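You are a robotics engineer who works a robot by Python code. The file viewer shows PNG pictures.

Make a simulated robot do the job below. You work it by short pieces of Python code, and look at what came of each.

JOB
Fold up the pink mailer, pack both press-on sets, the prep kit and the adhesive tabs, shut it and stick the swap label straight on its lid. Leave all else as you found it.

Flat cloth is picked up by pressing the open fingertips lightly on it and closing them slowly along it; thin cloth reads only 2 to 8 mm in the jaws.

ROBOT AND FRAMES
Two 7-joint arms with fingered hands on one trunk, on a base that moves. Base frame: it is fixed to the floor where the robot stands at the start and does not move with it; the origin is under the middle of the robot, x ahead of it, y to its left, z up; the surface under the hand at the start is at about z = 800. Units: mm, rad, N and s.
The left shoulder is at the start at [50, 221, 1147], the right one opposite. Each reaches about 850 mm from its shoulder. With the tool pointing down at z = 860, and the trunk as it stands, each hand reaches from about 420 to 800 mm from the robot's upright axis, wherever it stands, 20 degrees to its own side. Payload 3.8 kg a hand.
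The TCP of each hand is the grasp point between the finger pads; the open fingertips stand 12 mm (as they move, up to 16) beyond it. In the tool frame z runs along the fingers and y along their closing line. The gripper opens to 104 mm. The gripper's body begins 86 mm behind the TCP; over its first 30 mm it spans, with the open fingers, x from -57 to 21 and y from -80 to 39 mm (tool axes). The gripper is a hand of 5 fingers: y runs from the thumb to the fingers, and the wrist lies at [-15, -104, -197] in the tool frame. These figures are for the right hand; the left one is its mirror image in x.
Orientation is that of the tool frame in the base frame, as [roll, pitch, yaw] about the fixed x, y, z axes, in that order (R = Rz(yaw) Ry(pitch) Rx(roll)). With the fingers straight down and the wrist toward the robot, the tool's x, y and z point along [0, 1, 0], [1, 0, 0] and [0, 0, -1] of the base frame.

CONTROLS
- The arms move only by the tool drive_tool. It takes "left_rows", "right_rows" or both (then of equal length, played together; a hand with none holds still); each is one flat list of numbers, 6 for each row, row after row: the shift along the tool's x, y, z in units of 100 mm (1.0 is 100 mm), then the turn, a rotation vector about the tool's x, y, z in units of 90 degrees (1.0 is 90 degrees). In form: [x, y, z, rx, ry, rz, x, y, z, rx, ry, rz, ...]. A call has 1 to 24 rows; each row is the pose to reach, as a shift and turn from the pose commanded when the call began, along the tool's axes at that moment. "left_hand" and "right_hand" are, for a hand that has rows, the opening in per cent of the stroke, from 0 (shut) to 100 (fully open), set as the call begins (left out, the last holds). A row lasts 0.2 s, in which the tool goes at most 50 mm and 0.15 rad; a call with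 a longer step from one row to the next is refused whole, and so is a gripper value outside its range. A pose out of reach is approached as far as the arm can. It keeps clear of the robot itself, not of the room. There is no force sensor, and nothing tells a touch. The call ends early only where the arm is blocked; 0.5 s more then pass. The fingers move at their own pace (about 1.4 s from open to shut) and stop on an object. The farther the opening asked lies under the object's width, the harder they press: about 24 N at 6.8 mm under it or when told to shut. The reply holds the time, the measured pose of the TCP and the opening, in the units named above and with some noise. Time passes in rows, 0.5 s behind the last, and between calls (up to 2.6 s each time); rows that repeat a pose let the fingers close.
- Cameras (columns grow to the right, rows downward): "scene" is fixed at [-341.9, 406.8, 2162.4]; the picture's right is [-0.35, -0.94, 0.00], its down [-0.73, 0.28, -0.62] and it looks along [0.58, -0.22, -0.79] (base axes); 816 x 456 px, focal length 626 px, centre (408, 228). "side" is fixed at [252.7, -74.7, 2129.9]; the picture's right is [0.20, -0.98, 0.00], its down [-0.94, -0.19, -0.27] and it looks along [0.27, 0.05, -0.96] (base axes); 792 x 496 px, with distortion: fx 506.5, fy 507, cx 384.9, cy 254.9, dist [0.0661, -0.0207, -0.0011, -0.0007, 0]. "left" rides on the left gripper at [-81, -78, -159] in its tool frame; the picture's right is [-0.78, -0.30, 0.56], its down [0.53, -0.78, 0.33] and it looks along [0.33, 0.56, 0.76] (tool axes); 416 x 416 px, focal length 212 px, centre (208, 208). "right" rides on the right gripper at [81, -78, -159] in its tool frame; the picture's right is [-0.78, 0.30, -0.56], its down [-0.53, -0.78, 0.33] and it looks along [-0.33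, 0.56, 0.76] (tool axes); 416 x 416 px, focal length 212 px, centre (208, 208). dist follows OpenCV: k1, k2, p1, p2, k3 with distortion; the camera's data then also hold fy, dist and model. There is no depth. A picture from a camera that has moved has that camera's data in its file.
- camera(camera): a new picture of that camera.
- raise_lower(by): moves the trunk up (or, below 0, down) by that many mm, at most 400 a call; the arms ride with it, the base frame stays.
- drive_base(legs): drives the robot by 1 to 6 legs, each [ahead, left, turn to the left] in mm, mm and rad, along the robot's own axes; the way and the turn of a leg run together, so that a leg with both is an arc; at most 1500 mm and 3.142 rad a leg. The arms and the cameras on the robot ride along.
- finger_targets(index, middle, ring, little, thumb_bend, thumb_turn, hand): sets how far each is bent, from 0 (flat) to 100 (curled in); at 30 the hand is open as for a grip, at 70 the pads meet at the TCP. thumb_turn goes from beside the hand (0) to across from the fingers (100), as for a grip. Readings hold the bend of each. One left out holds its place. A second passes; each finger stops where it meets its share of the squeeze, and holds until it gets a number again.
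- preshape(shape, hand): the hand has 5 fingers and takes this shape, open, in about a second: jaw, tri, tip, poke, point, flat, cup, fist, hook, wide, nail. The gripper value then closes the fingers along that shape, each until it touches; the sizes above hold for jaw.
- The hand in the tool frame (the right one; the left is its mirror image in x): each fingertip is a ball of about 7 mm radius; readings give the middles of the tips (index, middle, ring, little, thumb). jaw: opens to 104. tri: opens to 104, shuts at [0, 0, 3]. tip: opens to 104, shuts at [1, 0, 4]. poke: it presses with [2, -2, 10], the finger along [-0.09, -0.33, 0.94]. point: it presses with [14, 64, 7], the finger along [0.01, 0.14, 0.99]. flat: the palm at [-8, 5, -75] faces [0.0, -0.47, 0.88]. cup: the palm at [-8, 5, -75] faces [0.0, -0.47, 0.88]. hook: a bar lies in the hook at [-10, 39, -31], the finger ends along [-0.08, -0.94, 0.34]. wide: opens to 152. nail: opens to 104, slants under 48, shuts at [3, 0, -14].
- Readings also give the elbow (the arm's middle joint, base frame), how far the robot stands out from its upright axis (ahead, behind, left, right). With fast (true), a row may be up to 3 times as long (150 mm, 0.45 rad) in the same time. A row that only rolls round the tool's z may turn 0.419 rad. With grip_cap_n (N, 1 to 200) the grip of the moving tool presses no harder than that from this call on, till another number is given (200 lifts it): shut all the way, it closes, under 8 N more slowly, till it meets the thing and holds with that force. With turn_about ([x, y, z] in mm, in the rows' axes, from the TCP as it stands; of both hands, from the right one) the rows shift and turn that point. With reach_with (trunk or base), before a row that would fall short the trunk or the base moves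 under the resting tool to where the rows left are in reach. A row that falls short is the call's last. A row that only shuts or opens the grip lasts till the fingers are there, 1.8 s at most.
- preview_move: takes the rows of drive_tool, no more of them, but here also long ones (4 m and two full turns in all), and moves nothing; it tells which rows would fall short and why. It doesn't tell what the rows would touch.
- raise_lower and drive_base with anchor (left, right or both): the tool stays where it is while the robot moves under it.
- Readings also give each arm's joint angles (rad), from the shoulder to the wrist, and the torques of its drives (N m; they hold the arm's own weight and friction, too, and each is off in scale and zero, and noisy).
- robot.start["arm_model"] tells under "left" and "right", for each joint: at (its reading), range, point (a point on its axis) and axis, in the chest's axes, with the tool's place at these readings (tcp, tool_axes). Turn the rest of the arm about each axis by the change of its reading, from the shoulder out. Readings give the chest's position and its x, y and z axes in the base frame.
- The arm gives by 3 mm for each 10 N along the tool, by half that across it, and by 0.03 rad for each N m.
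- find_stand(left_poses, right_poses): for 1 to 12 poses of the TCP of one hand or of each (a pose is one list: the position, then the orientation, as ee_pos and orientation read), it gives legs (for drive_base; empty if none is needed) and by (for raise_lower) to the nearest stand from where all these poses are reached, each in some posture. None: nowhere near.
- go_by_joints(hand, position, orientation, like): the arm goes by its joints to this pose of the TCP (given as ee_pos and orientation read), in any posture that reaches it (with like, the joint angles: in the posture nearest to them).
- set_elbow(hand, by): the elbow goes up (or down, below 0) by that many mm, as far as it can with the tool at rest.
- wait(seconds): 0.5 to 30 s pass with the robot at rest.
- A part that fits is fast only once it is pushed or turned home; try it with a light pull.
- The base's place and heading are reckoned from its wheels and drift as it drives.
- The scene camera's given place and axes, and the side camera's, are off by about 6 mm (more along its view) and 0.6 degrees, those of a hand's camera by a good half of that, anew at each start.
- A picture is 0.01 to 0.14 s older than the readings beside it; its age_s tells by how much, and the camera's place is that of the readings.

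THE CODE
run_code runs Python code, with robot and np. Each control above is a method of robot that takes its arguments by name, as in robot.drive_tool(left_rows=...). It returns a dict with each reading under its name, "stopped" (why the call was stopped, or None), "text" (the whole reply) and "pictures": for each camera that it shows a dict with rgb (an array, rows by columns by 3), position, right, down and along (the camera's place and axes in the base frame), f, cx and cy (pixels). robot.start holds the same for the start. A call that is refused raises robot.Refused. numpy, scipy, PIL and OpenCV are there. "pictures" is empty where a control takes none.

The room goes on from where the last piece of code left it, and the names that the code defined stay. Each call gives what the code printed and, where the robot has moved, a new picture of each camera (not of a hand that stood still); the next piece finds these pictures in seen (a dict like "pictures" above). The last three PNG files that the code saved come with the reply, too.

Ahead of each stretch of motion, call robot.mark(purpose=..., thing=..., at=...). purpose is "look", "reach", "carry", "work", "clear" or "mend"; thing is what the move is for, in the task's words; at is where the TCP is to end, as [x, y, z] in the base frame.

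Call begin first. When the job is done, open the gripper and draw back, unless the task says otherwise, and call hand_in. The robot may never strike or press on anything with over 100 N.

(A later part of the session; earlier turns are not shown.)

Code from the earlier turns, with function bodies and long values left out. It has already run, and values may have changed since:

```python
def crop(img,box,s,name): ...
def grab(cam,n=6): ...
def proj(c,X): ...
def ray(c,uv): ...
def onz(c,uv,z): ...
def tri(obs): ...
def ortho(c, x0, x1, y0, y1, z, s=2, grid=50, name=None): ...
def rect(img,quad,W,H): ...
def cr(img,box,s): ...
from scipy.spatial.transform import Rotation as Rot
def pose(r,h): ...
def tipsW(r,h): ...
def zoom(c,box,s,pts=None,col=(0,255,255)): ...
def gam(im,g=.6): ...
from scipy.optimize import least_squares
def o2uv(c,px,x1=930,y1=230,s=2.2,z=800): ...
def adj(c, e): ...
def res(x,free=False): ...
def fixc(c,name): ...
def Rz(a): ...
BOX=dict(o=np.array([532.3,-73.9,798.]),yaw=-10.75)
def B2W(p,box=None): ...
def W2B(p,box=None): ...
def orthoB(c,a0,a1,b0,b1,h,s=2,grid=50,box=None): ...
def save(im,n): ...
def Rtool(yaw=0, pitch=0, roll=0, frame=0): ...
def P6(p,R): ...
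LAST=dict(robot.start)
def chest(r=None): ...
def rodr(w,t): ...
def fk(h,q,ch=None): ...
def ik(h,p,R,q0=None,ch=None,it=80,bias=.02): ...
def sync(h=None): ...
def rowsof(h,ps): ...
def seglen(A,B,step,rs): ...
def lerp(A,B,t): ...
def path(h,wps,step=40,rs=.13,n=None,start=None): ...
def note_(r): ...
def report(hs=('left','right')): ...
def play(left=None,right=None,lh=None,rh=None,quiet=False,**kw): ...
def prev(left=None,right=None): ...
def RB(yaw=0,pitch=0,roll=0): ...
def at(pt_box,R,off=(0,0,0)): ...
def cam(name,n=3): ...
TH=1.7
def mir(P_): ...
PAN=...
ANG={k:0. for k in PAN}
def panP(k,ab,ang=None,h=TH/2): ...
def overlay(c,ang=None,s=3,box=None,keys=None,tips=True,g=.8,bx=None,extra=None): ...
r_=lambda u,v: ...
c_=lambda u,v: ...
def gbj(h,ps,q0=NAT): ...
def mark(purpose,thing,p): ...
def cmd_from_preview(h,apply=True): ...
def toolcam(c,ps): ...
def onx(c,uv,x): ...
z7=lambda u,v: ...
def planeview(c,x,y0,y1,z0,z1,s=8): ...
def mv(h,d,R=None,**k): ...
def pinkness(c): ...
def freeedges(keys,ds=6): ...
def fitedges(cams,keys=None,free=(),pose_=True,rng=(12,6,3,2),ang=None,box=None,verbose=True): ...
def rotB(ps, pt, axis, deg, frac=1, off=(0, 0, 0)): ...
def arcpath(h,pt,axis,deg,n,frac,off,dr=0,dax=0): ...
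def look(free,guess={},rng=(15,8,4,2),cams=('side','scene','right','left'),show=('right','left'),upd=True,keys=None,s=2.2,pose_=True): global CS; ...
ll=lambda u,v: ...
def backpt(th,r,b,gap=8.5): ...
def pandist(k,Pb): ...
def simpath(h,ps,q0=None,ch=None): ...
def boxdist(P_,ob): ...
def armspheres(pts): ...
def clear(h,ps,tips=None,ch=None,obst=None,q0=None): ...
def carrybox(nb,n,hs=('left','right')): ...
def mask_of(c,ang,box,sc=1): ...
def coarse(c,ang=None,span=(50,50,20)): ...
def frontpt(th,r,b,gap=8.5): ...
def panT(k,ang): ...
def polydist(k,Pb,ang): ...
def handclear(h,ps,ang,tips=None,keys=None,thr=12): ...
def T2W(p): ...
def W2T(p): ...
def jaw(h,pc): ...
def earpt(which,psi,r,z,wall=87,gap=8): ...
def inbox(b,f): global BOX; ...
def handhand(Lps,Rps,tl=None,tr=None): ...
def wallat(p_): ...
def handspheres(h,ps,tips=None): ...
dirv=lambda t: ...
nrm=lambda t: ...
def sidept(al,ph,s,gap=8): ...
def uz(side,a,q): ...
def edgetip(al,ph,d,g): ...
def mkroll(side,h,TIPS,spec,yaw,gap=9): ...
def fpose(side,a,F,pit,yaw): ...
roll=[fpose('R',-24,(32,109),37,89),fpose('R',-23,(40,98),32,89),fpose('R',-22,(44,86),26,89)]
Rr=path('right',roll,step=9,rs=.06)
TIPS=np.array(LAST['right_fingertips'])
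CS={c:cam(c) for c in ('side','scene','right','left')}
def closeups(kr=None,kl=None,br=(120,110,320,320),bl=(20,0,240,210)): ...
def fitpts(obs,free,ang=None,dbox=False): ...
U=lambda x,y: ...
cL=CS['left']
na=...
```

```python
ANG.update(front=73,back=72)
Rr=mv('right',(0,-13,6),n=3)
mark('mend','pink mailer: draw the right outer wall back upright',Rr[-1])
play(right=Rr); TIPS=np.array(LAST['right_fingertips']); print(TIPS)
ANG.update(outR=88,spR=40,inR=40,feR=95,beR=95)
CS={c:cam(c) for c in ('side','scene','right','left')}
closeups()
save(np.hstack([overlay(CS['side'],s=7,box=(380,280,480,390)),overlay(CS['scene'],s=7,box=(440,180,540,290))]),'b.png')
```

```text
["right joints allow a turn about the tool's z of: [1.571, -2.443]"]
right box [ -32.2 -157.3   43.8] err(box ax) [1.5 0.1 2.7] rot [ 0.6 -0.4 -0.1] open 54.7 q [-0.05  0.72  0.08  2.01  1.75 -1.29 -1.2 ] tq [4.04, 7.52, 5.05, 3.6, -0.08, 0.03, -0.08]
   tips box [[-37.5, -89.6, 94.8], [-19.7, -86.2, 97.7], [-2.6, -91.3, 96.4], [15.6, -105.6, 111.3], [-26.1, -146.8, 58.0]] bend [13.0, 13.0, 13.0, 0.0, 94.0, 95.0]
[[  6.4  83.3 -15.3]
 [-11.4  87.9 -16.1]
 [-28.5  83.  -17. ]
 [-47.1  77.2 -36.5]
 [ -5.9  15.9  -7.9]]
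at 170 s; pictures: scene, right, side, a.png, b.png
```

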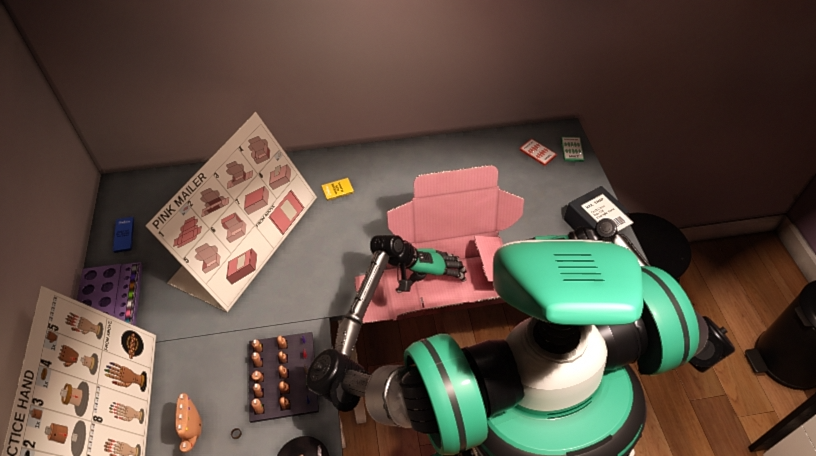

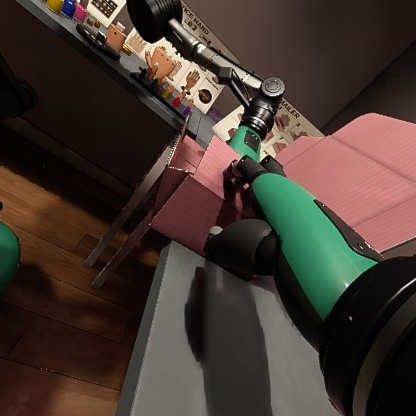

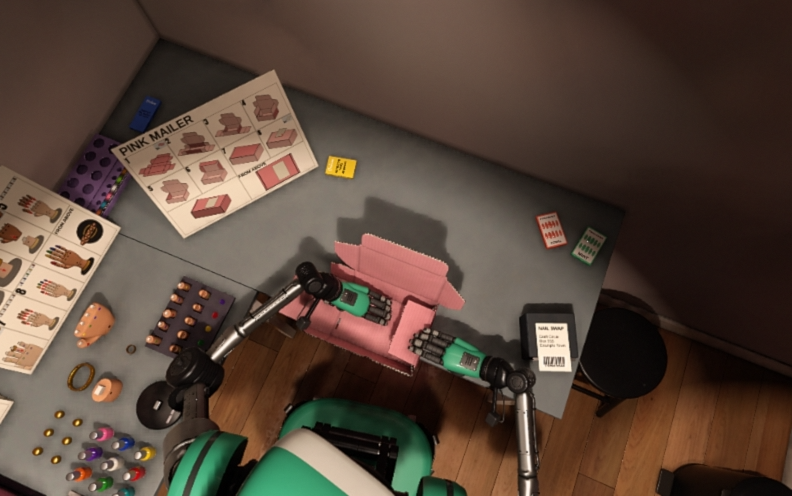

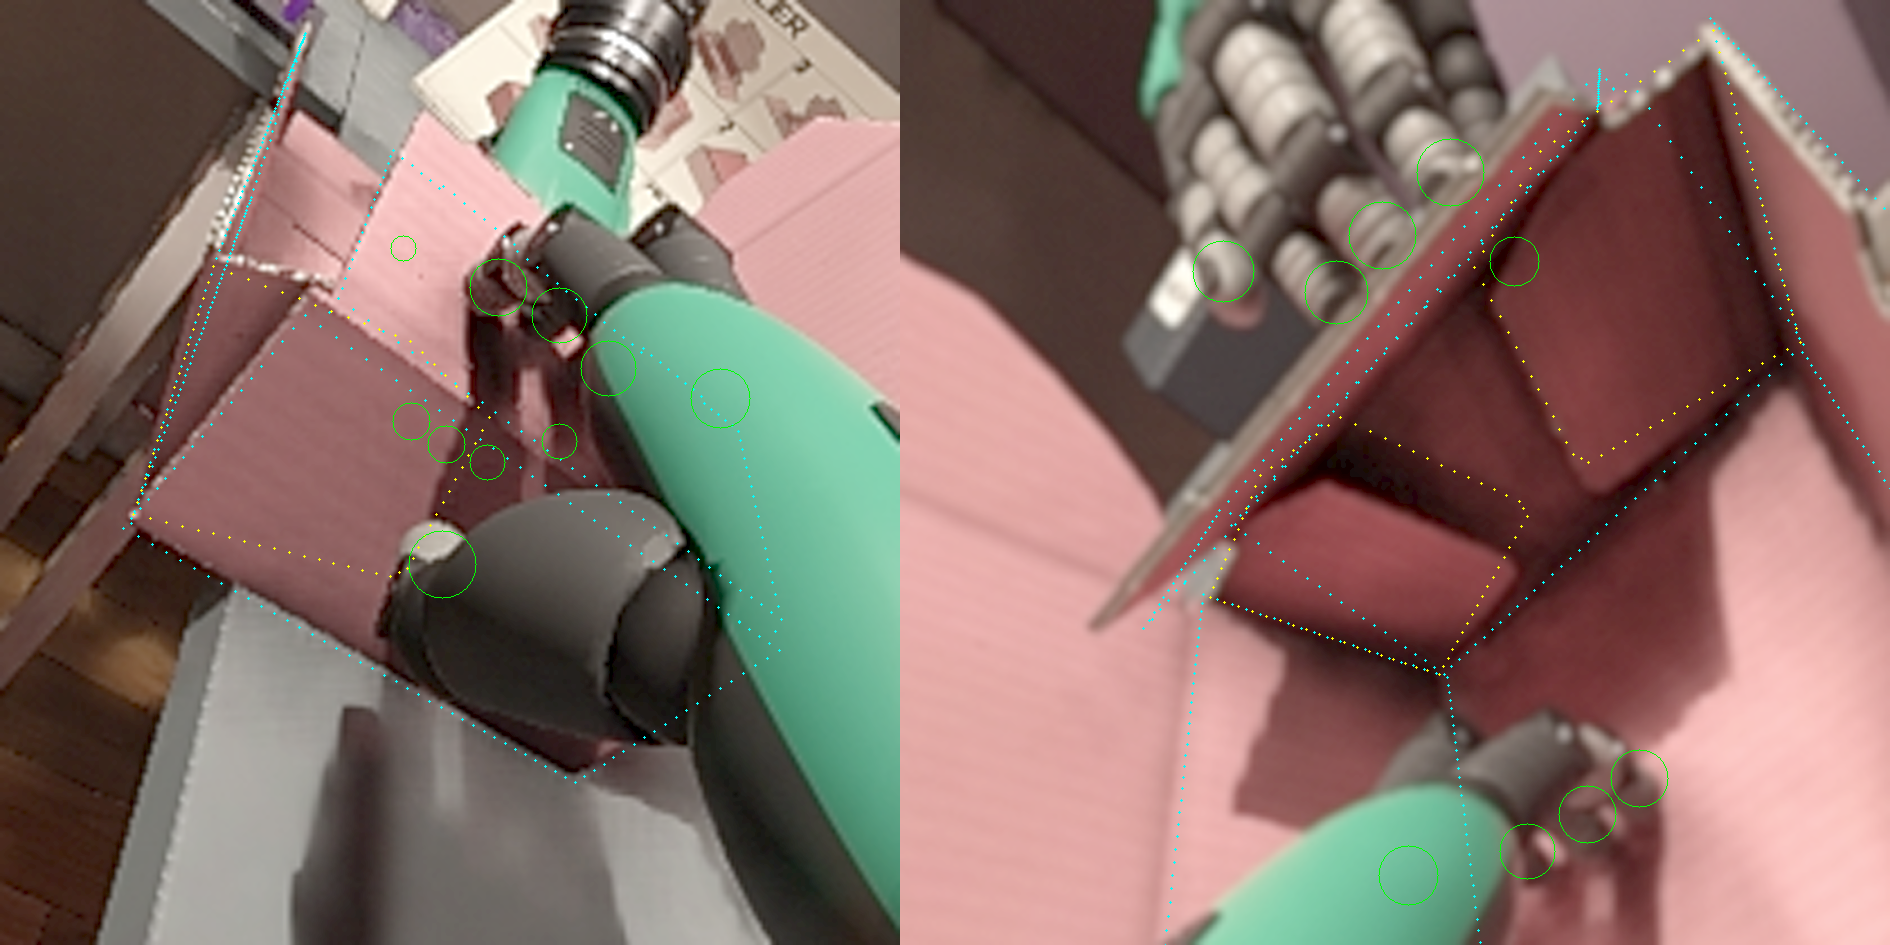

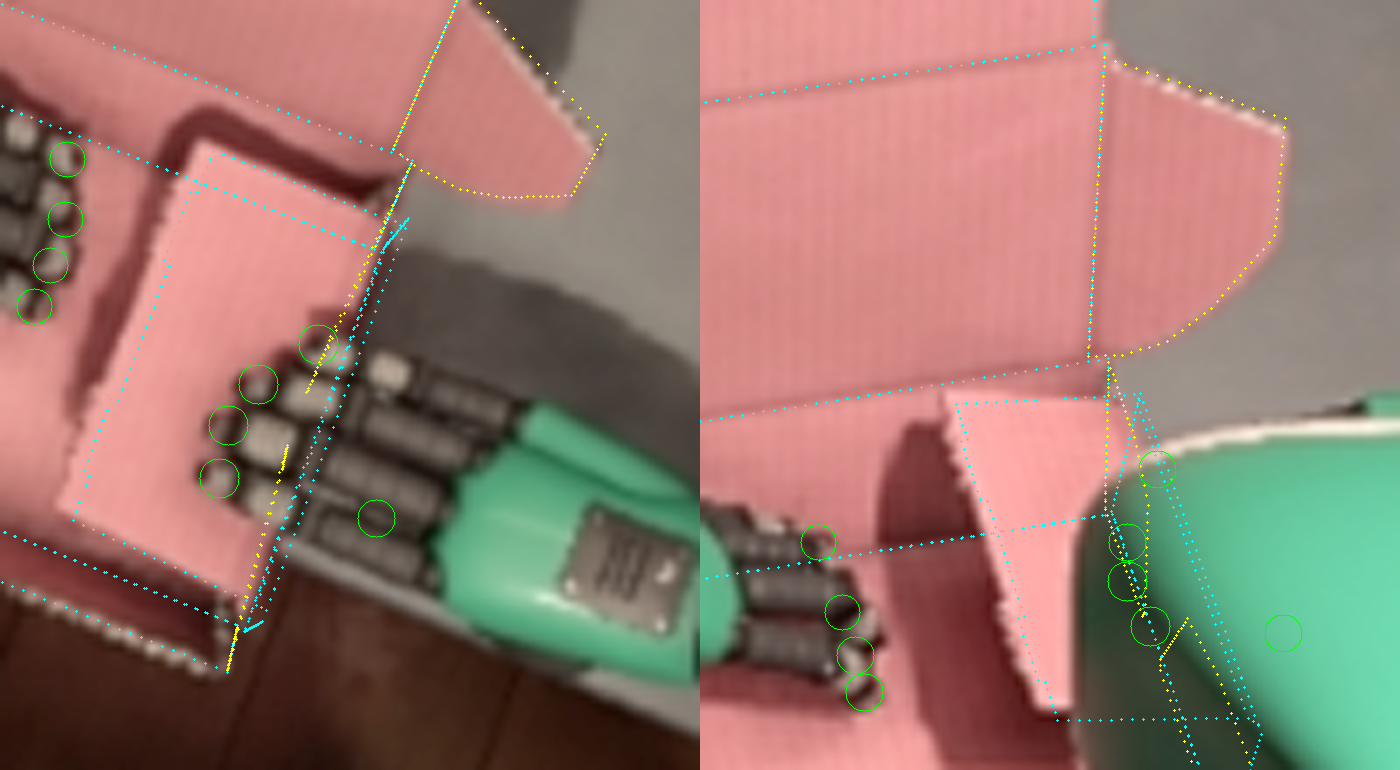

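```python
TIPS=np.array([[5.6,82.6,-14.5],[-10.5,85,-15],[-26.5,82.8,-17],[-47,77,-36.5],[-5.5,16,-7.8]])
rel=[fpose('R',-20,(16,116),28,89)+(16,),fpose('R',-20,(-15,130),24,89)+(22,),fpose('R',-18,(-55,128),18,90)+(30,),fpose('R',20,(-95,110),12,94)+(40,),fpose('R',135,(-70,70),8,100)+(45,)]
Rr=path('right',rel); print(len(Rr)); clear('right',Rr,tips=TIPS)
A2={**ANG,'outR':58,'spR':19,'inR':19,'feR':85,'beR':85}
print([handclear('right',P_,A2,TIPS,thr=12) for P_ in Rr[4:]])
mark('mend','pink mailer: set the back wall upright',Rr[-1])
play(right=Rr); TIPS=np.array(LAST['right_fingertips']); print(TIPS)
ANG.update(A2)
look(['back','lid','flR','outR','inR'],rng=(20,12,6,3,2),pose_=False)
save(np.hstack([overlay(CS['side'],s=7,box=(380,280,480,390)),overlay(CS['scene'],s=7,box=(440,180,540,290))]),'b.png')
```

```text
10
right n 10 ikerr 0.0 q [ 0.87  0.75 -0.4   1.1   1.61 -1.7  -1.52] elbow [ 218. -410. 1001.] min elbow z 931 {('stand', 'hand'): (31, 9, 41)}
[{'inR': (6.0, 23)}, {}, {}, {}, {}, {}]
["right joints allow a turn about the tool's z of: [2.967, -1.571]"]
right box [ 136.8 -272.    43.5] err(box ax) [-2.1 -0.8  0.2] rot [0.1 0.3 0.3] open 52.9 q [ 0.87  0.73 -0.37  1.1   1.59 -1.72 -1.52] tq [12.37, 6.78, 6.48, 4.47, 0.92, 0.09, -0.01]
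   tips box [[117.0, -194.3, 68.7], [133.0, -189.5, 69.0], [150.8, -188.4, 71.9], [170.7, -193.4, 90.3], [139.0, -257.0, 53.6]] bend [14.0, 14.0, 13.0, 0.0, 95.0, 94.0]
[[  5.8  82.7 -13.6]
 [-10.8  84.7 -13.7]
 [-28.5  83.  -17. ]
 [-47.1  77.2 -36.5]
 [ -4.8  15.7  -8. ]]
fit [438.3 -27.9 798. ] -9.85 {'back': np.float64(71.2), 'lid': np.float64(7.8), 'flR': np.float64(21.4), 'outR': np.float64(50.8), 'inR': np.float64(26.1)} n [215, 153, 111, 65] med 0.38
at 172 s; pictures: scene, right, side, a.png, b.png
```

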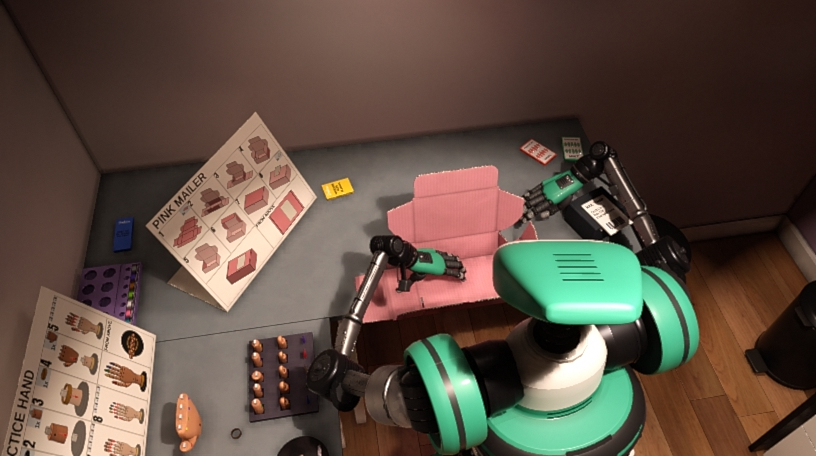

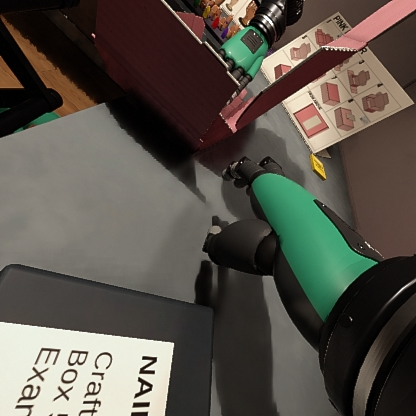

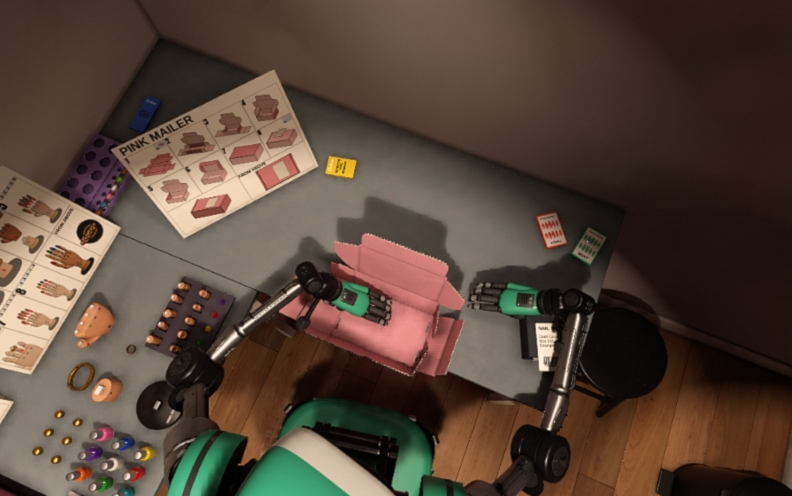

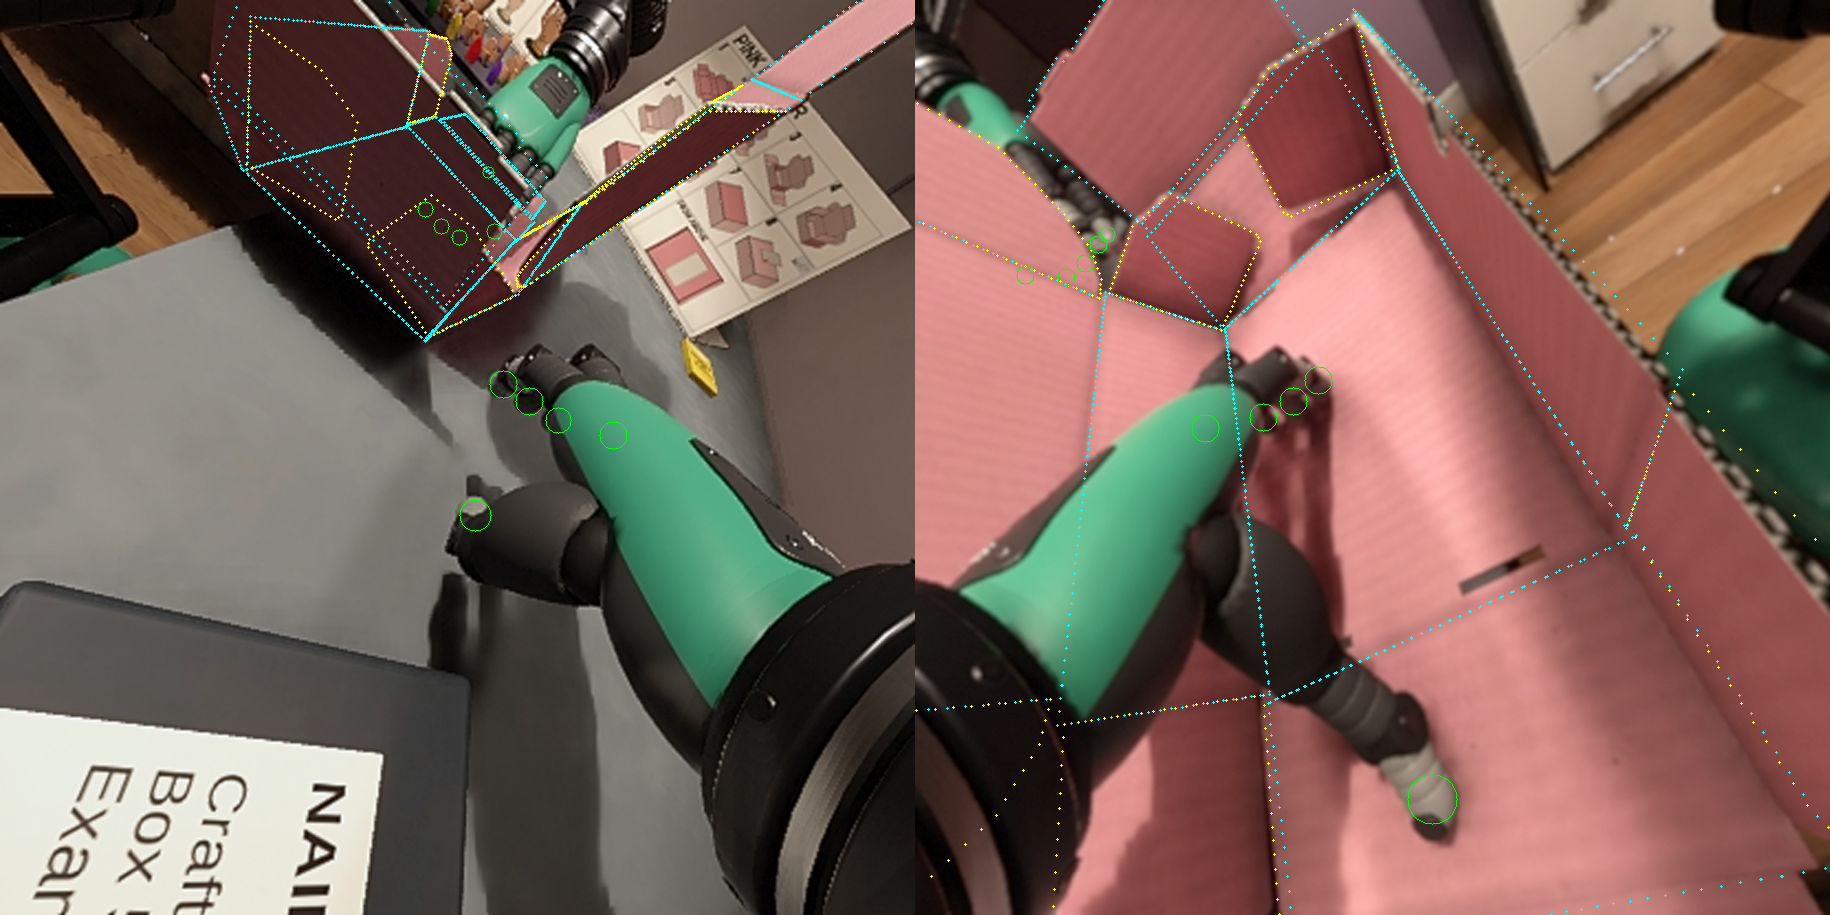

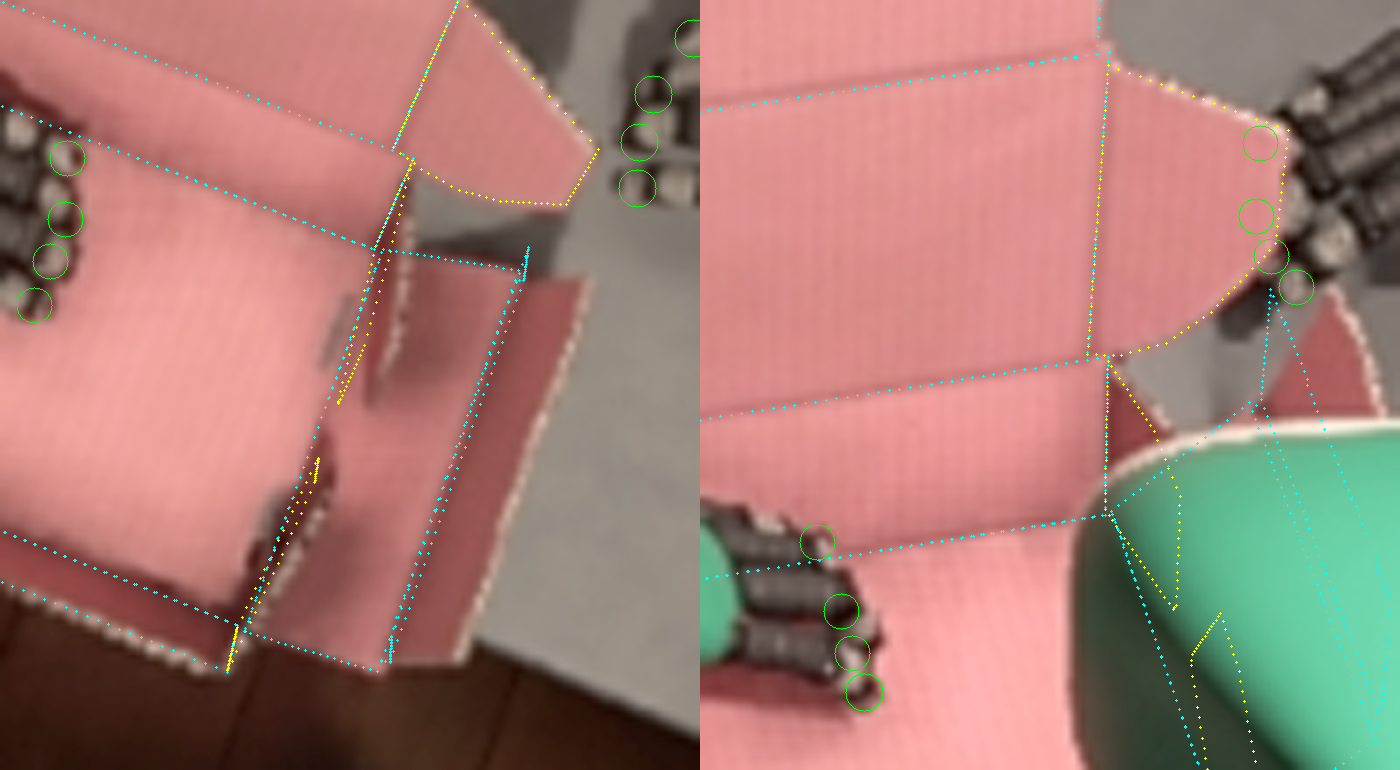

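```python
ANG.update(outR=51,spR=12.5,inR=12.5,feR=79,beR=78,back=71.5,lid=7,flR=21)
FLi=TIPS[3]; FI=TIPS[0]
def pt(side,a,u,z): return uz(side,a,(u,z))
R90=RB(90,6); R100=RB(101,6)
W1=[at(pt('R',120,-88,160),RB(94,6),FLi)+(45,),at(pt('R',72,-70,176),R90,FLi)+(40,),at(pt('R',72,-36,174),R90,FLi)+(25,),at(pt('R',138,-37,166),R90,FLi)+(17,),at(pt('R',118,-38,169),R90,FLi)+(20,),at(pt('R',120,-84,165),R90,FLi)+(25,)]
W2=[at(pt('R',128,-72,62),R100,FI)+(45,),at(pt('R',120,16,52),R100,FI)+(32,),at(pt('R',77,16,58),R100,FI)+(11,)]
P1=path('right',W1); P2=path('right',W2,start=P1[-1]); print(len(P1),len(P2)); clear('right',P1+P2)
for P_ in P1: print(W2B(P_[0]+P_[1]@FLi).round(0),handclear('right',P_,ANG,thr=10))
A3={**ANG,'back':67,'lid':0,'flR':14}
for i,P_ in enumerate(P2): print(W2B(P_[0]+P_[1]@FI).round(0),handclear('right',P_,A3 if i<len(P2)-1 else {**A3,'back':91},thr=10))
print(handclear('left',pose(LAST,'left'),{**A3,'back':91,'lid':2},thr=15))
```

```text
12 10
right n 22 ikerr 0.0 q [ 0.74  0.71 -0.44  1.44  1.57 -1.57 -1.28] elbow [ 200. -403.  974.] min elbow z 974 {('stand', 'hand'): (36, 14, 41), ('table', 'hand'): (32, 17, 38)}
[ 148. -199.  122.] {}
[ 124. -205.  155.] {'inR': (7.8, 18)}
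[  94. -197.  169.] {'inR': (3.5, 18)}
[  72. -181.  176.] {}
[  72. -156.  174.] {}
[  87. -155.  172.] {'flR': (-1.0, 34)}
[ 104. -155.  170.] {'flR': (-4.7, 33)}
[ 120. -155.  168.] {'flR': (-5.5, 28)}
[ 137. -155.  166.] {'flR': (-6.2, 23)}
[ 120. -156.  169.] {'flR': (-5.3, 28)}
[ 119. -178.  167.] {'flR': (-2.5, 23)}
[ 120. -202.  165.] {'inR': (5.0, 18)}
[  90. -193.  113.] {}
[ 112. -191.   83.] {}
[ 127. -181.   61.] {}
[ 125. -152.   58.] {}
[ 122. -123.   54.] {}
[ 117. -102.   52.] {'back': (6.4, 19), 'lid': (7.9, 19), 'beR': (6.7, 19), 'flR': (2.8, 0)}
[ 107. -102.   54.] {'back': (-3.6, 19), 'lid': (0.0, 19), 'beR': (-3.4, 19), 'flR': (-6.7, 0)}
[  97. -102.   55.] {'back': (-8.8, 18), 'lid': (-0.6, 19), 'beR': (-8.2, 19), 'flR': (-14.0, 0)}
[  87. -102.   57.] {'back': (-6.7, 24), 'lid': (-6.3, 24), 'beR': (-6.2, 19), 'flR': (-6.3, 24)}
[  77. -102.   58.] {'back': (-5.2, 18), 'lid': (0.3, 19), 'beR': (-4.6, 19), 'inR': (4.5, 1), 'flR': (0.5, 19)}
{'base': (2.4, 23), 'back': (4.7, 37), 'lid': (5.5, 37), 'outL': (1.9, 38), 'flL': (7.2, 11)}
at 172 s; pictures: none, as the robot has not moved
```

```python
R100=RB(107,8)
W1=[at(pt('R',128,-92,165),RB(94,6),FLi)+(45,),at(pt('R',72,-72,183),R90,FLi)+(40,),at(pt('R',72,-37,177),R90,FLi)+(25,),at(pt('R',136,-38,168),R90,FLi)+(17,),at(pt('R',116,-39,171),R90,FLi)+(20,),at(pt('R',122,-86,170),R90,FLi)+(25,)]
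W2=[at(pt('R',132,-75,62),R100,FI)+(45,),at(pt('R',121,15,50),R100,FI)+(32,),at(pt('R',77,15,56),R100,FI)+(11,)]
P1=path('right',W1); P2=path('right',W2,start=P1[-1]); clear('right',P1+P2)
for i,P_ in enumerate(P2[3:7]): print(W2B(P_[0]+P_[1]@FI).round(0),handclear('right',P_,A3,thr=10))
mark('mend','pink mailer: ease the right lid flap back',P1[8])
play(right=P1,quiet=True)
look(['back','lid','flR','flL'],guess={'back':67,'lid':0,'flR':14},rng=(15,8,4,2),pose_=False,show=None)
save(np.hstack([overlay(CS['side'],s=6,box=(380,260,500,390)),overlay(CS['scene'],s=6,box=(430,150,550,280))]),'b.png')
```

```text
right n 22 ikerr 0.0 q [ 0.81  0.66 -0.47  1.3   1.59 -1.64 -1.41] elbow [ 218. -389.  977.] min elbow z 977 {('stand', 'hand'): (30, 14, 41), ('table', 'hand'): (27, 17, 38)}
[ 128. -159.   57.] {}
[ 124. -128.   53.] {}
[ 119. -104.   50.] {}
[ 109. -103.   52.] {'back': (0.1, 19), 'lid': (3.5, 19), 'beR': (0.1, 19), 'flR': (1.8, 0)}
["right joints allow a turn about the tool's z of: [3.665, -2.094]"]
fit [438.3 -27.9 798. ] -9.85 {'back': np.float64(59.1), 'lid': np.float64(4.9), 'flR': np.float64(23.3), 'flL': np.float64(-0.7)} n [233, 151, 180, 38] med 0.38
at 175 s; pictures: scene, right, side, b.png
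```

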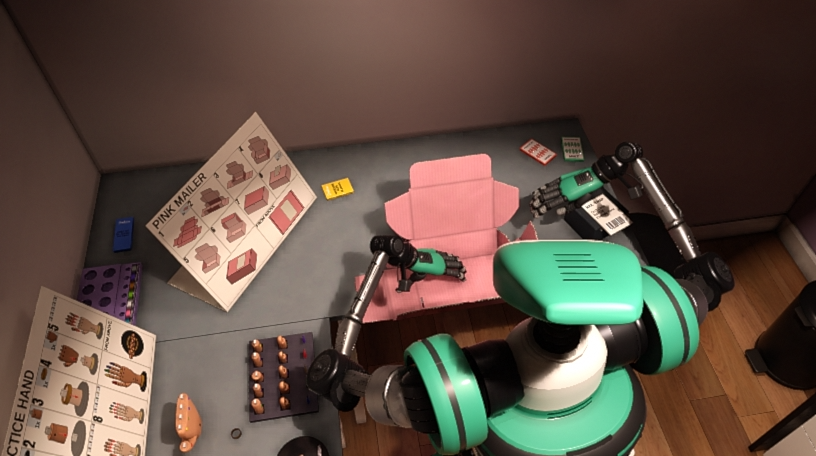

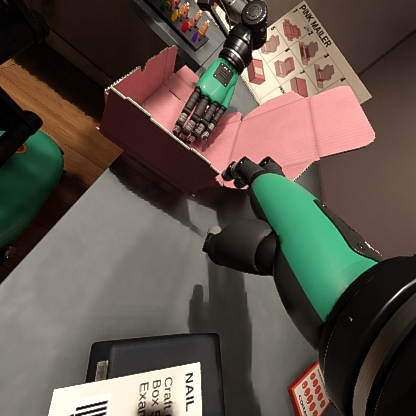

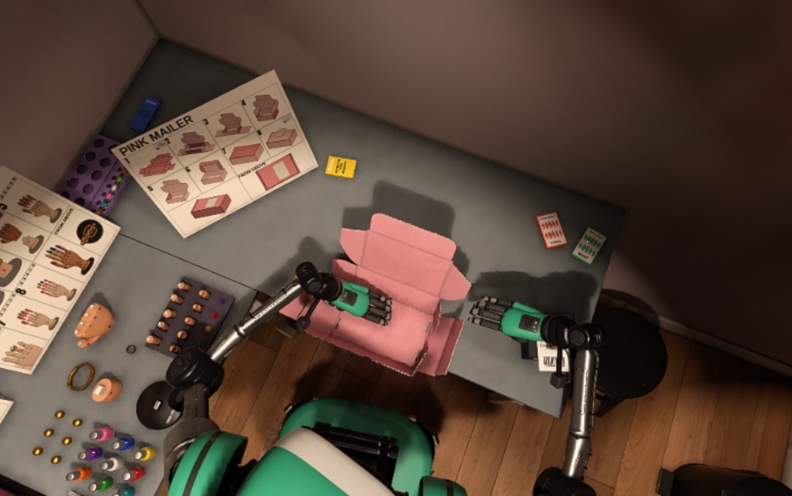

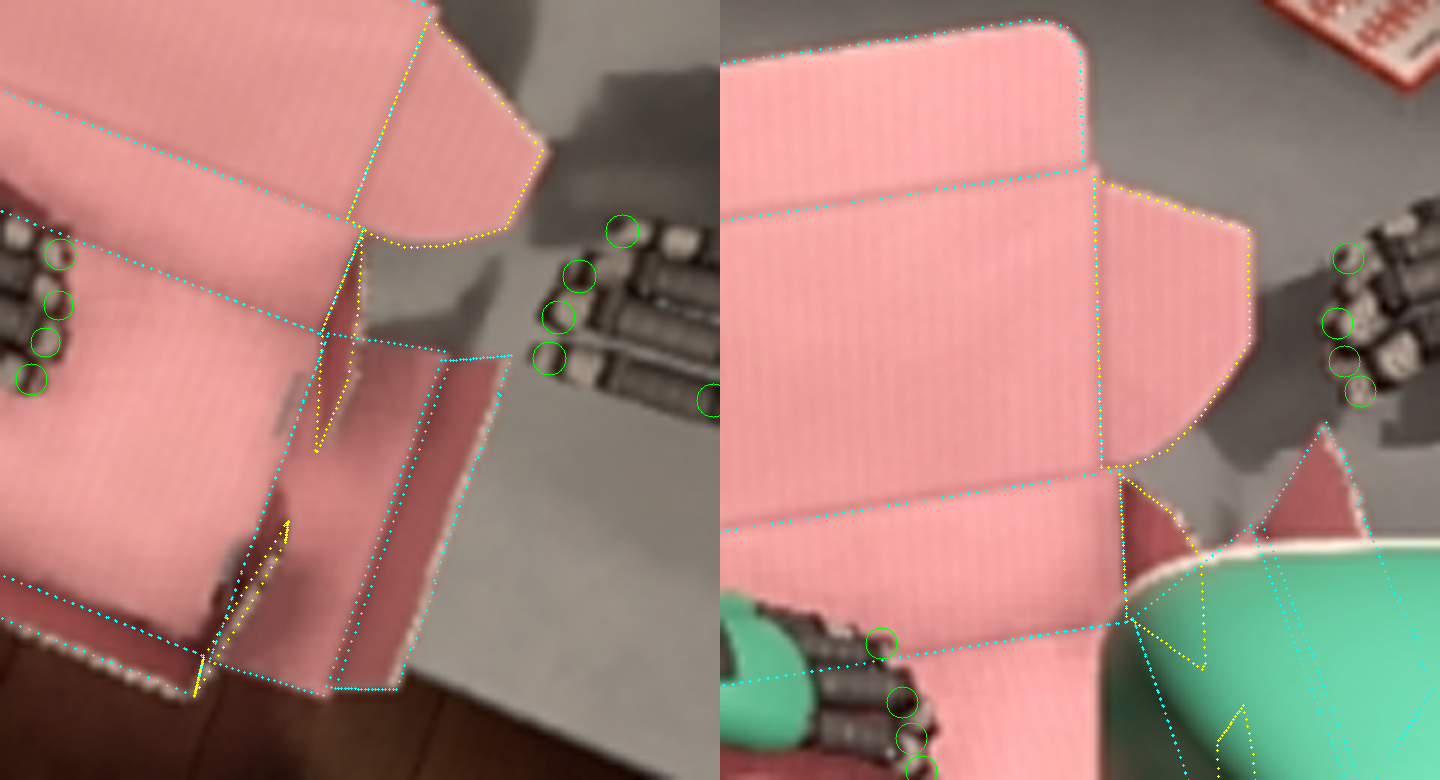

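```python
FLATR=np.array([[11.5,95.5,-25.3],[-10.8,105.9,-20.4],[-33.4,99.2,-26.4],[-48,77,-38],[41,57,-47]])
def lidpose(w,lid,d,b,off,yaw,pit,tip,roll=0):
    t,R=panT('lid',{**ANG,'base':0,'back':w,'lid':lid}); P_=t+R@np.array([146.8+d,b,TH/2-off])
    Rb=Rot.from_euler('y',90-w-lid,degrees=True).as_matrix()@Rtool(yaw,pit,roll,0)
    Rw=Rz(BOX['yaw'])@Rb; return (B2W(P_)-Rw@tip,Rw)
def flapentry(w,lid,fl,e,d,off,pit,tip,dy=0):
    s,c=np.sin(np.radians(fl)),np.cos(np.radians(fl))
    return lidpose(w,lid,d,-107.5-e*c-off*s,-e*s+off*c,90-fl+dy,pit,tip)
FI=FLATR[0]
W=[flapentry(59,5,23,90,80,14,18,FI)+(30,),flapentry(59,5,23,45,80,12,18,FI,-4)+(25,),flapentry(60,5,23,0,80,10,18,FI,-2)+(18,),
   lidpose(70,5,80,-103,9,85,18,FI)+(18,),lidpose(82,5,80,-102,9,105,18,FI)+(18,),lidpose(90,5,80,-100,6,126,18,FI)+(18,)]
P1=path('right',W,rs=.12); print(len(P1)); o=clear('right',P1,tips=FLATR); print(np.array([x[0] for x in o])[::2].round(2))
for w_,A_ in zip(W,[(59,23),(59,23),(60,23),(70,18),(82,5),(90,-12)]):
    a_={**ANG,'back':A_[0],'flR':A_[1],'lid':5}; t,R=panT('flR',a_); tb=(W2B(w_[0]+FLATR@w_[1].T)-t)@R
    print('index (d,e,h)',(tb[0]*[1,-1,1]-[146.8,107.5,0]).round(0),'thumb',(tb[4]*[1,-1,1]-[146.8,107.5,0]).round(0),handclear('right',w_[:2],a_,FLATR,thr=8))
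prev(right=P1)
```

```text
20
right n 20 ikerr 0.0 q [ 1.16  0.48 -0.53  0.89  1.64 -1.95 -1.73] elbow [ 288. -344. 1030.] min elbow z 980 {}
[[ 0.58  0.97 -0.14  1.61  1.74 -1.62 -1.01]
 [ 0.58  0.95 -0.15  1.55  1.75 -1.6  -0.85]
 [ 0.57  0.94 -0.15  1.49  1.77 -1.57 -0.68]
 [ 0.6   0.89 -0.21  1.56  1.68 -1.48 -0.53]
 [ 0.66  0.82 -0.28  1.53  1.63 -1.46 -0.52]
 [ 0.72  0.75 -0.31  1.44  1.66 -1.5  -0.7 ]
 [ 0.79  0.69 -0.33  1.31  1.71 -1.59 -0.96]
 [ 0.88  0.65 -0.36  1.2   1.72 -1.69 -1.19]
 [ 0.97  0.6  -0.41  1.1   1.71 -1.79 -1.41]
 [ 1.1   0.52 -0.49  0.96  1.67 -1.9  -1.62]]
index (d,e,h) [ 80.  90. -13.] thumb [ 89. 133.  16.] {}
index (d,e,h) [ 80.  45. -11.] thumb [89. 86. 21.] {'flR': (1.2, 19)}
index (d,e,h) [80.  0. -9.] thumb [89. 42. 22.] {'lid': (1.0, 18), 'flR': (-3.4, 22)}
index (d,e,h) [80. -7. -6.] thumb [89. 42. 13.] {'lid': (-0.0, 18), 'flR': (-9.3, 39)}
index (d,e,h) [80. -6. -8.] thumb [89. 45.  5.] {'lid': (-0.0, 18), 'flR': (-4.6, 38)}
index (d,e,h) [80. -6. -7.] thumb [89. 45.  3.] {'lid': (-3.0, 18), 'flR': (-7.1, 38)}
every row is in reach
at 175 s; pictures: scene, side
```

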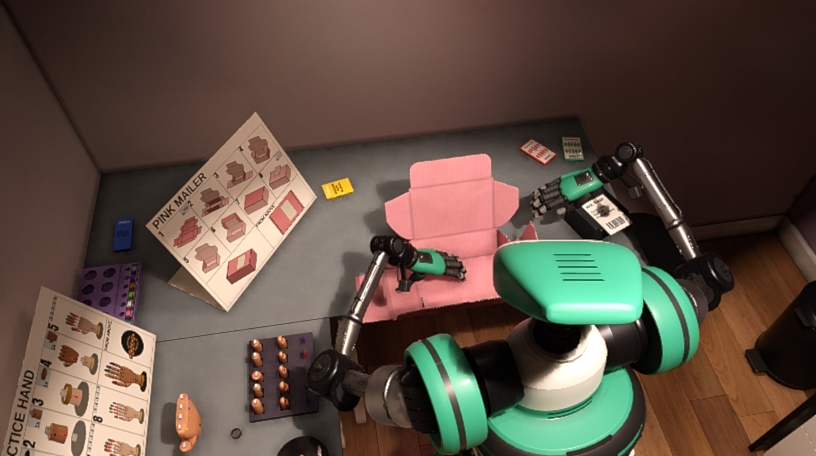

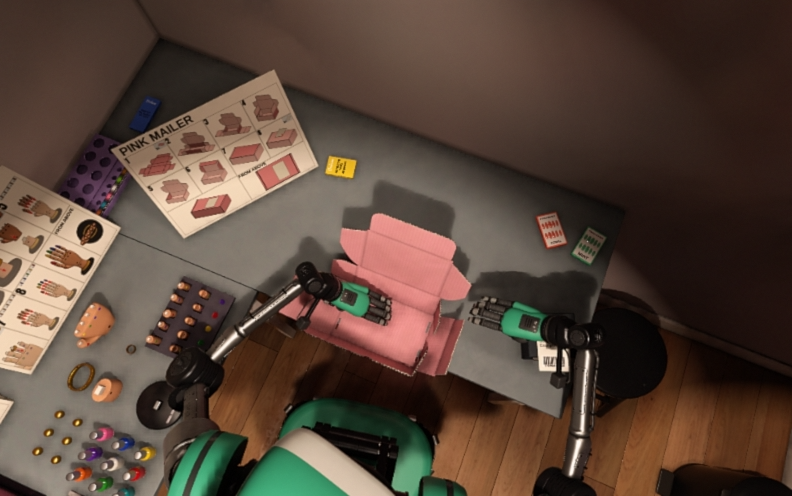

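```python
mark('mend','pink mailer: straighten the right lid flap',W[2])
note_(robot.preshape(shape='flat',hand='right')); print(LAST['right_fingertips'],LAST['right_bend'])
P1=path('right',[flapentry(59,5,23,82,80,15,18,FI)+(28,),flapentry(59,5,23,40,80,11,18,FI,-3)+(22,)],rs=.12)
play(right=P1); FLATR=np.array(LAST['right_fingertips']); print(FLATR,LAST['right_bend'])
look(['back','lid','flR','flL'],rng=(8,4,2),pose_=False,show=None)
save(overlay(CS['right'],s=4,box=(100,80,340,320),keys=['flR','lid']),'a.png')
save(np.hstack([overlay(CS['side'],s=6,box=(400,240,520,370)),overlay(CS['scene'],s=6,box=(460,140,580,270))]),'b.png')
t,R=panT('flR',ANG); print((((W2B(tipsW(LAST,'right'))-t)@R)*[1,-1,1]-[146.8,107.5,0]).round(0))
```

```text
[[10.9, 94.5, -23.7], [-10.1, 106.3, -19.8], [-31.8, 97.8, -24.0], [-54.3, 75.9, -35.9], [43.9, 52.4, -40.1]] [2.0, 0.0, 1.0, 0.0, 33.0, 19.0]
["right joints allow a turn about the tool's z of: [3.665, -1.047]"]
right box [  94.8 -230.4   99.5] err(box ax) [-0.  -2.1 -1.2] rot [-0.   0.2  0.2] open 96.1 q [ 0.62  0.88 -0.24  1.54  1.69 -1.48 -0.54] tq [10.47, 7.44, 8.06, 3.9, 0.97, 0.53, -0.14]
   tips box [[141.2, -149.6, 135.6], [162.8, -149.2, 123.4], [177.3, -167.1, 117.9], [185.8, -199.9, 116.3], [104.8, -176.9, 164.3]] bend [0.0, 0.0, 0.0, 1.0, 70.0, 0.0]
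[[ 12.   96.1 -24.6]
 [-10.1 106.3 -19.8]
 [-31.8  97.8 -24. ]
 [-53.6  73.8 -34.2]
 [ 40.9  56.9 -47.5]] [0.0, 0.0, 0.0, 1.0, 70.0, 0.0]
fit [438.3 -27.9 798. ] -9.84 {'back': np.float64(60.6), 'lid': np.float64(3.0), 'flR': np.float64(22.3), 'flL': np.float64(1.0)} n [224, 144, 117, 43] med 0.37
[[ 78.  40. -12.]
 [ 77.  31. -34.]
 [ 78.  41. -56.]
 [ 81.  69. -76.]
 [ 88.  83.  20.]]
at 178 s; pictures: scene, right, side, a.png, b.png
```

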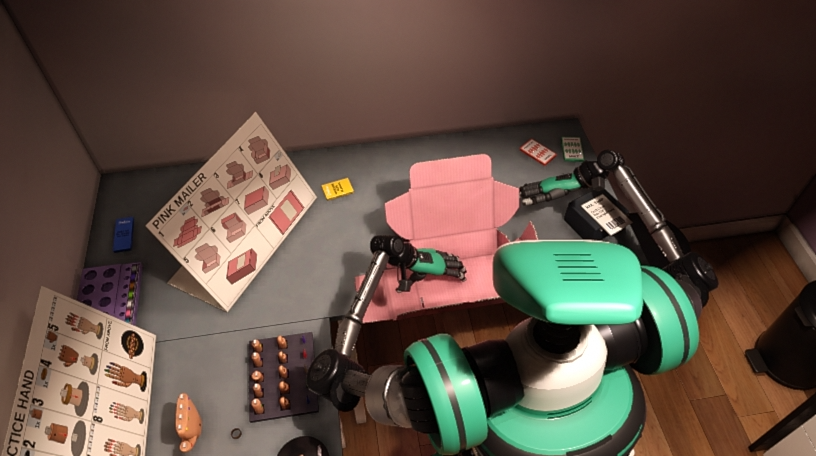

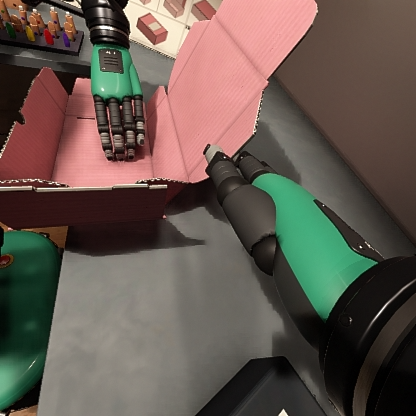

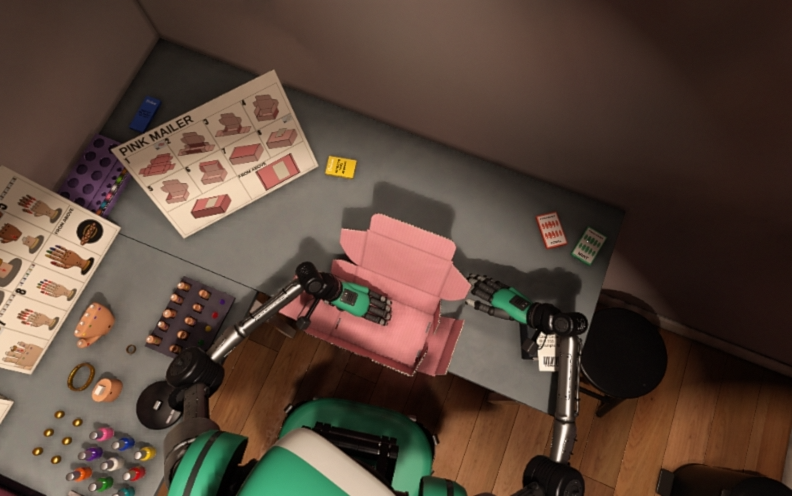

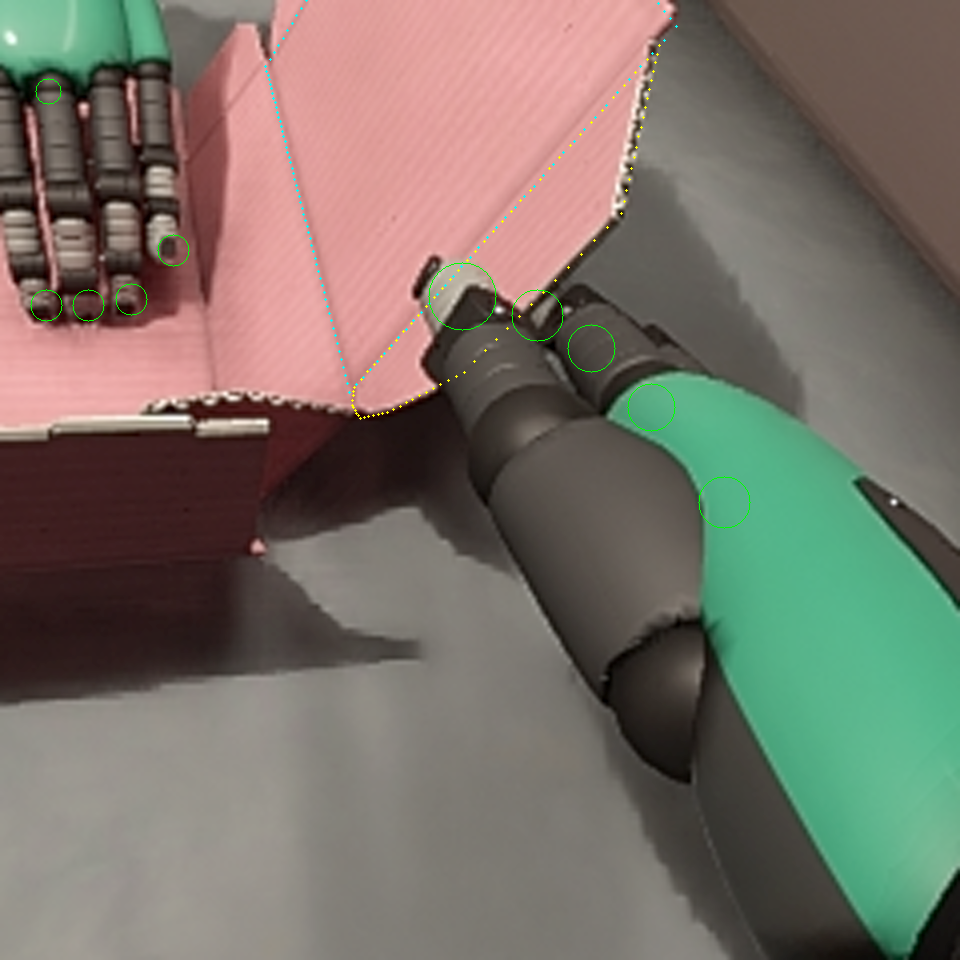

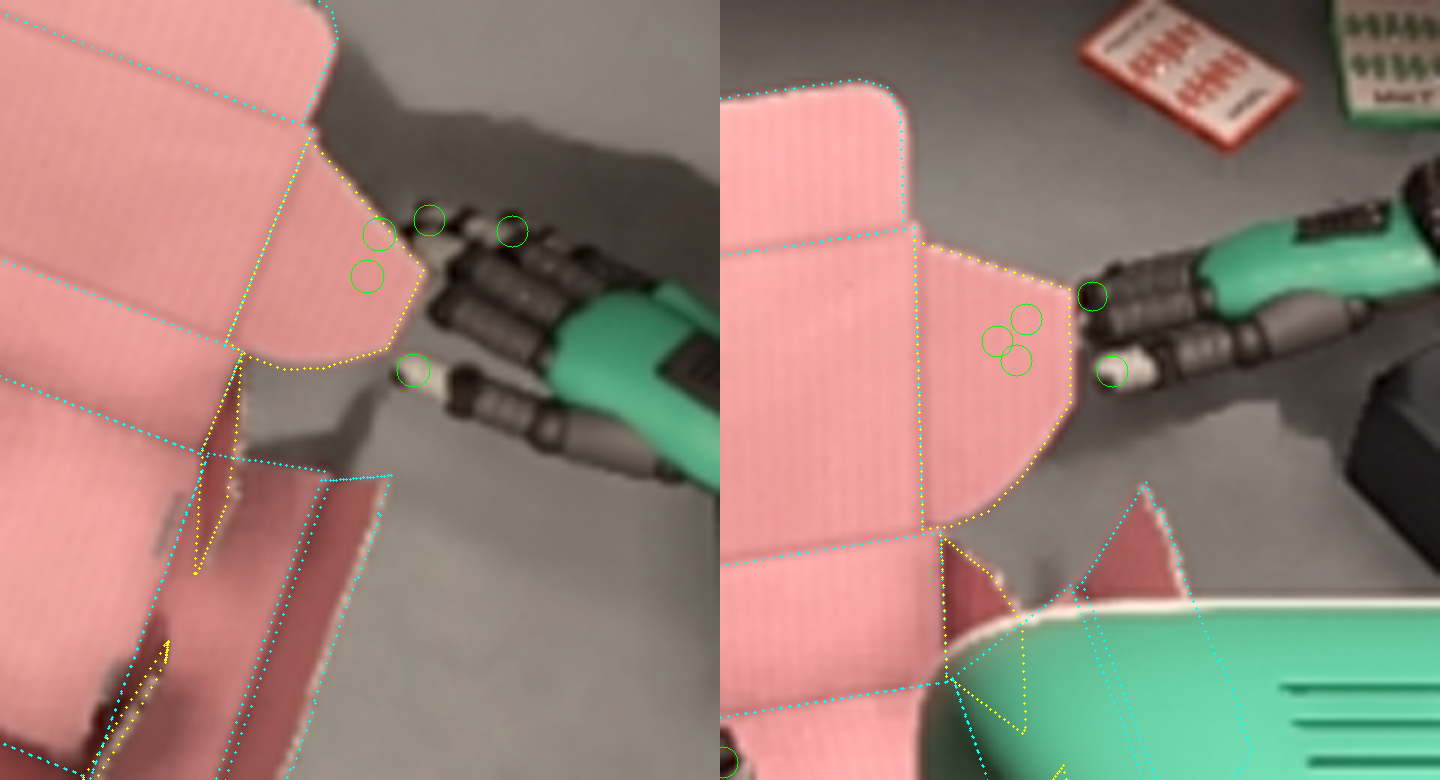

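```python
FI=FLATR[0]
W=[flapentry(60,4,22.5,2,80,11,18,FI,-2)+(18,),lidpose(70,4,80,-103,9,86,18,FI)+(18,),lidpose(82,4,80,-102,9,105,18,FI)+(18,),lidpose(90,4,80,-100,7,125,18,FI)+(18,)]
P1=path('right',W,rs=.11)
mark('mend','pink mailer: straighten the right lid flap, back wall upright',P1[-1])
play(right=P1); print(LAST['right_fingertips'])
look(['back','lid','flR','flL'],guess={'back':88,'flR':-12},rng=(15,8,4,2),pose_=False,show=('right','left'))
save(np.hstack([overlay(CS['side'],s=6,box=(380,260,500,390)),overlay(CS['scene'],s=6,box=(450,150,570,280))]),'b.png')
```

```text
["right joints allow a turn about the tool's z of: [4.712, -0.349]"]
right box [ 136.8 -162.6  105.3] err(box ax) [-0.2 -0.8  0.5] rot [ 0.3  0.1 -0.2] open 0.0 q [ 1.17  0.49 -0.56  0.87  1.68 -1.94 -1.72] tq [15.64, 1.34, 5.04, 4.75, 1.17, -0.17, -0.07]
   tips box [[74.9, -101.5, 152.3], [87.5, -79.1, 154.2], [110.5, -74.4, 157.1], [143.4, -82.9, 162.8], [76.7, -154.3, 163.7]] bend [0.0, 0.0, 0.0, 0.0, 70.0, 0.0]
[[13.1, 95.4, -22.4], [-10.1, 106.3, -19.8], [-31.8, 97.8, -24.0], [-54.2, 74.3, -35.3], [41.1, 56.4, -47.1]]
fit [438.3 -27.9 798. ] -9.84 {'back': np.float64(89.7), 'lid': np.float64(6.9), 'flR': np.float64(-33.5), 'flL': np.float64(-1.9)} n [185, 147, 169, 32] med 0.44
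at 182 s; pictures: scene, right, side, a.png, b.png
```

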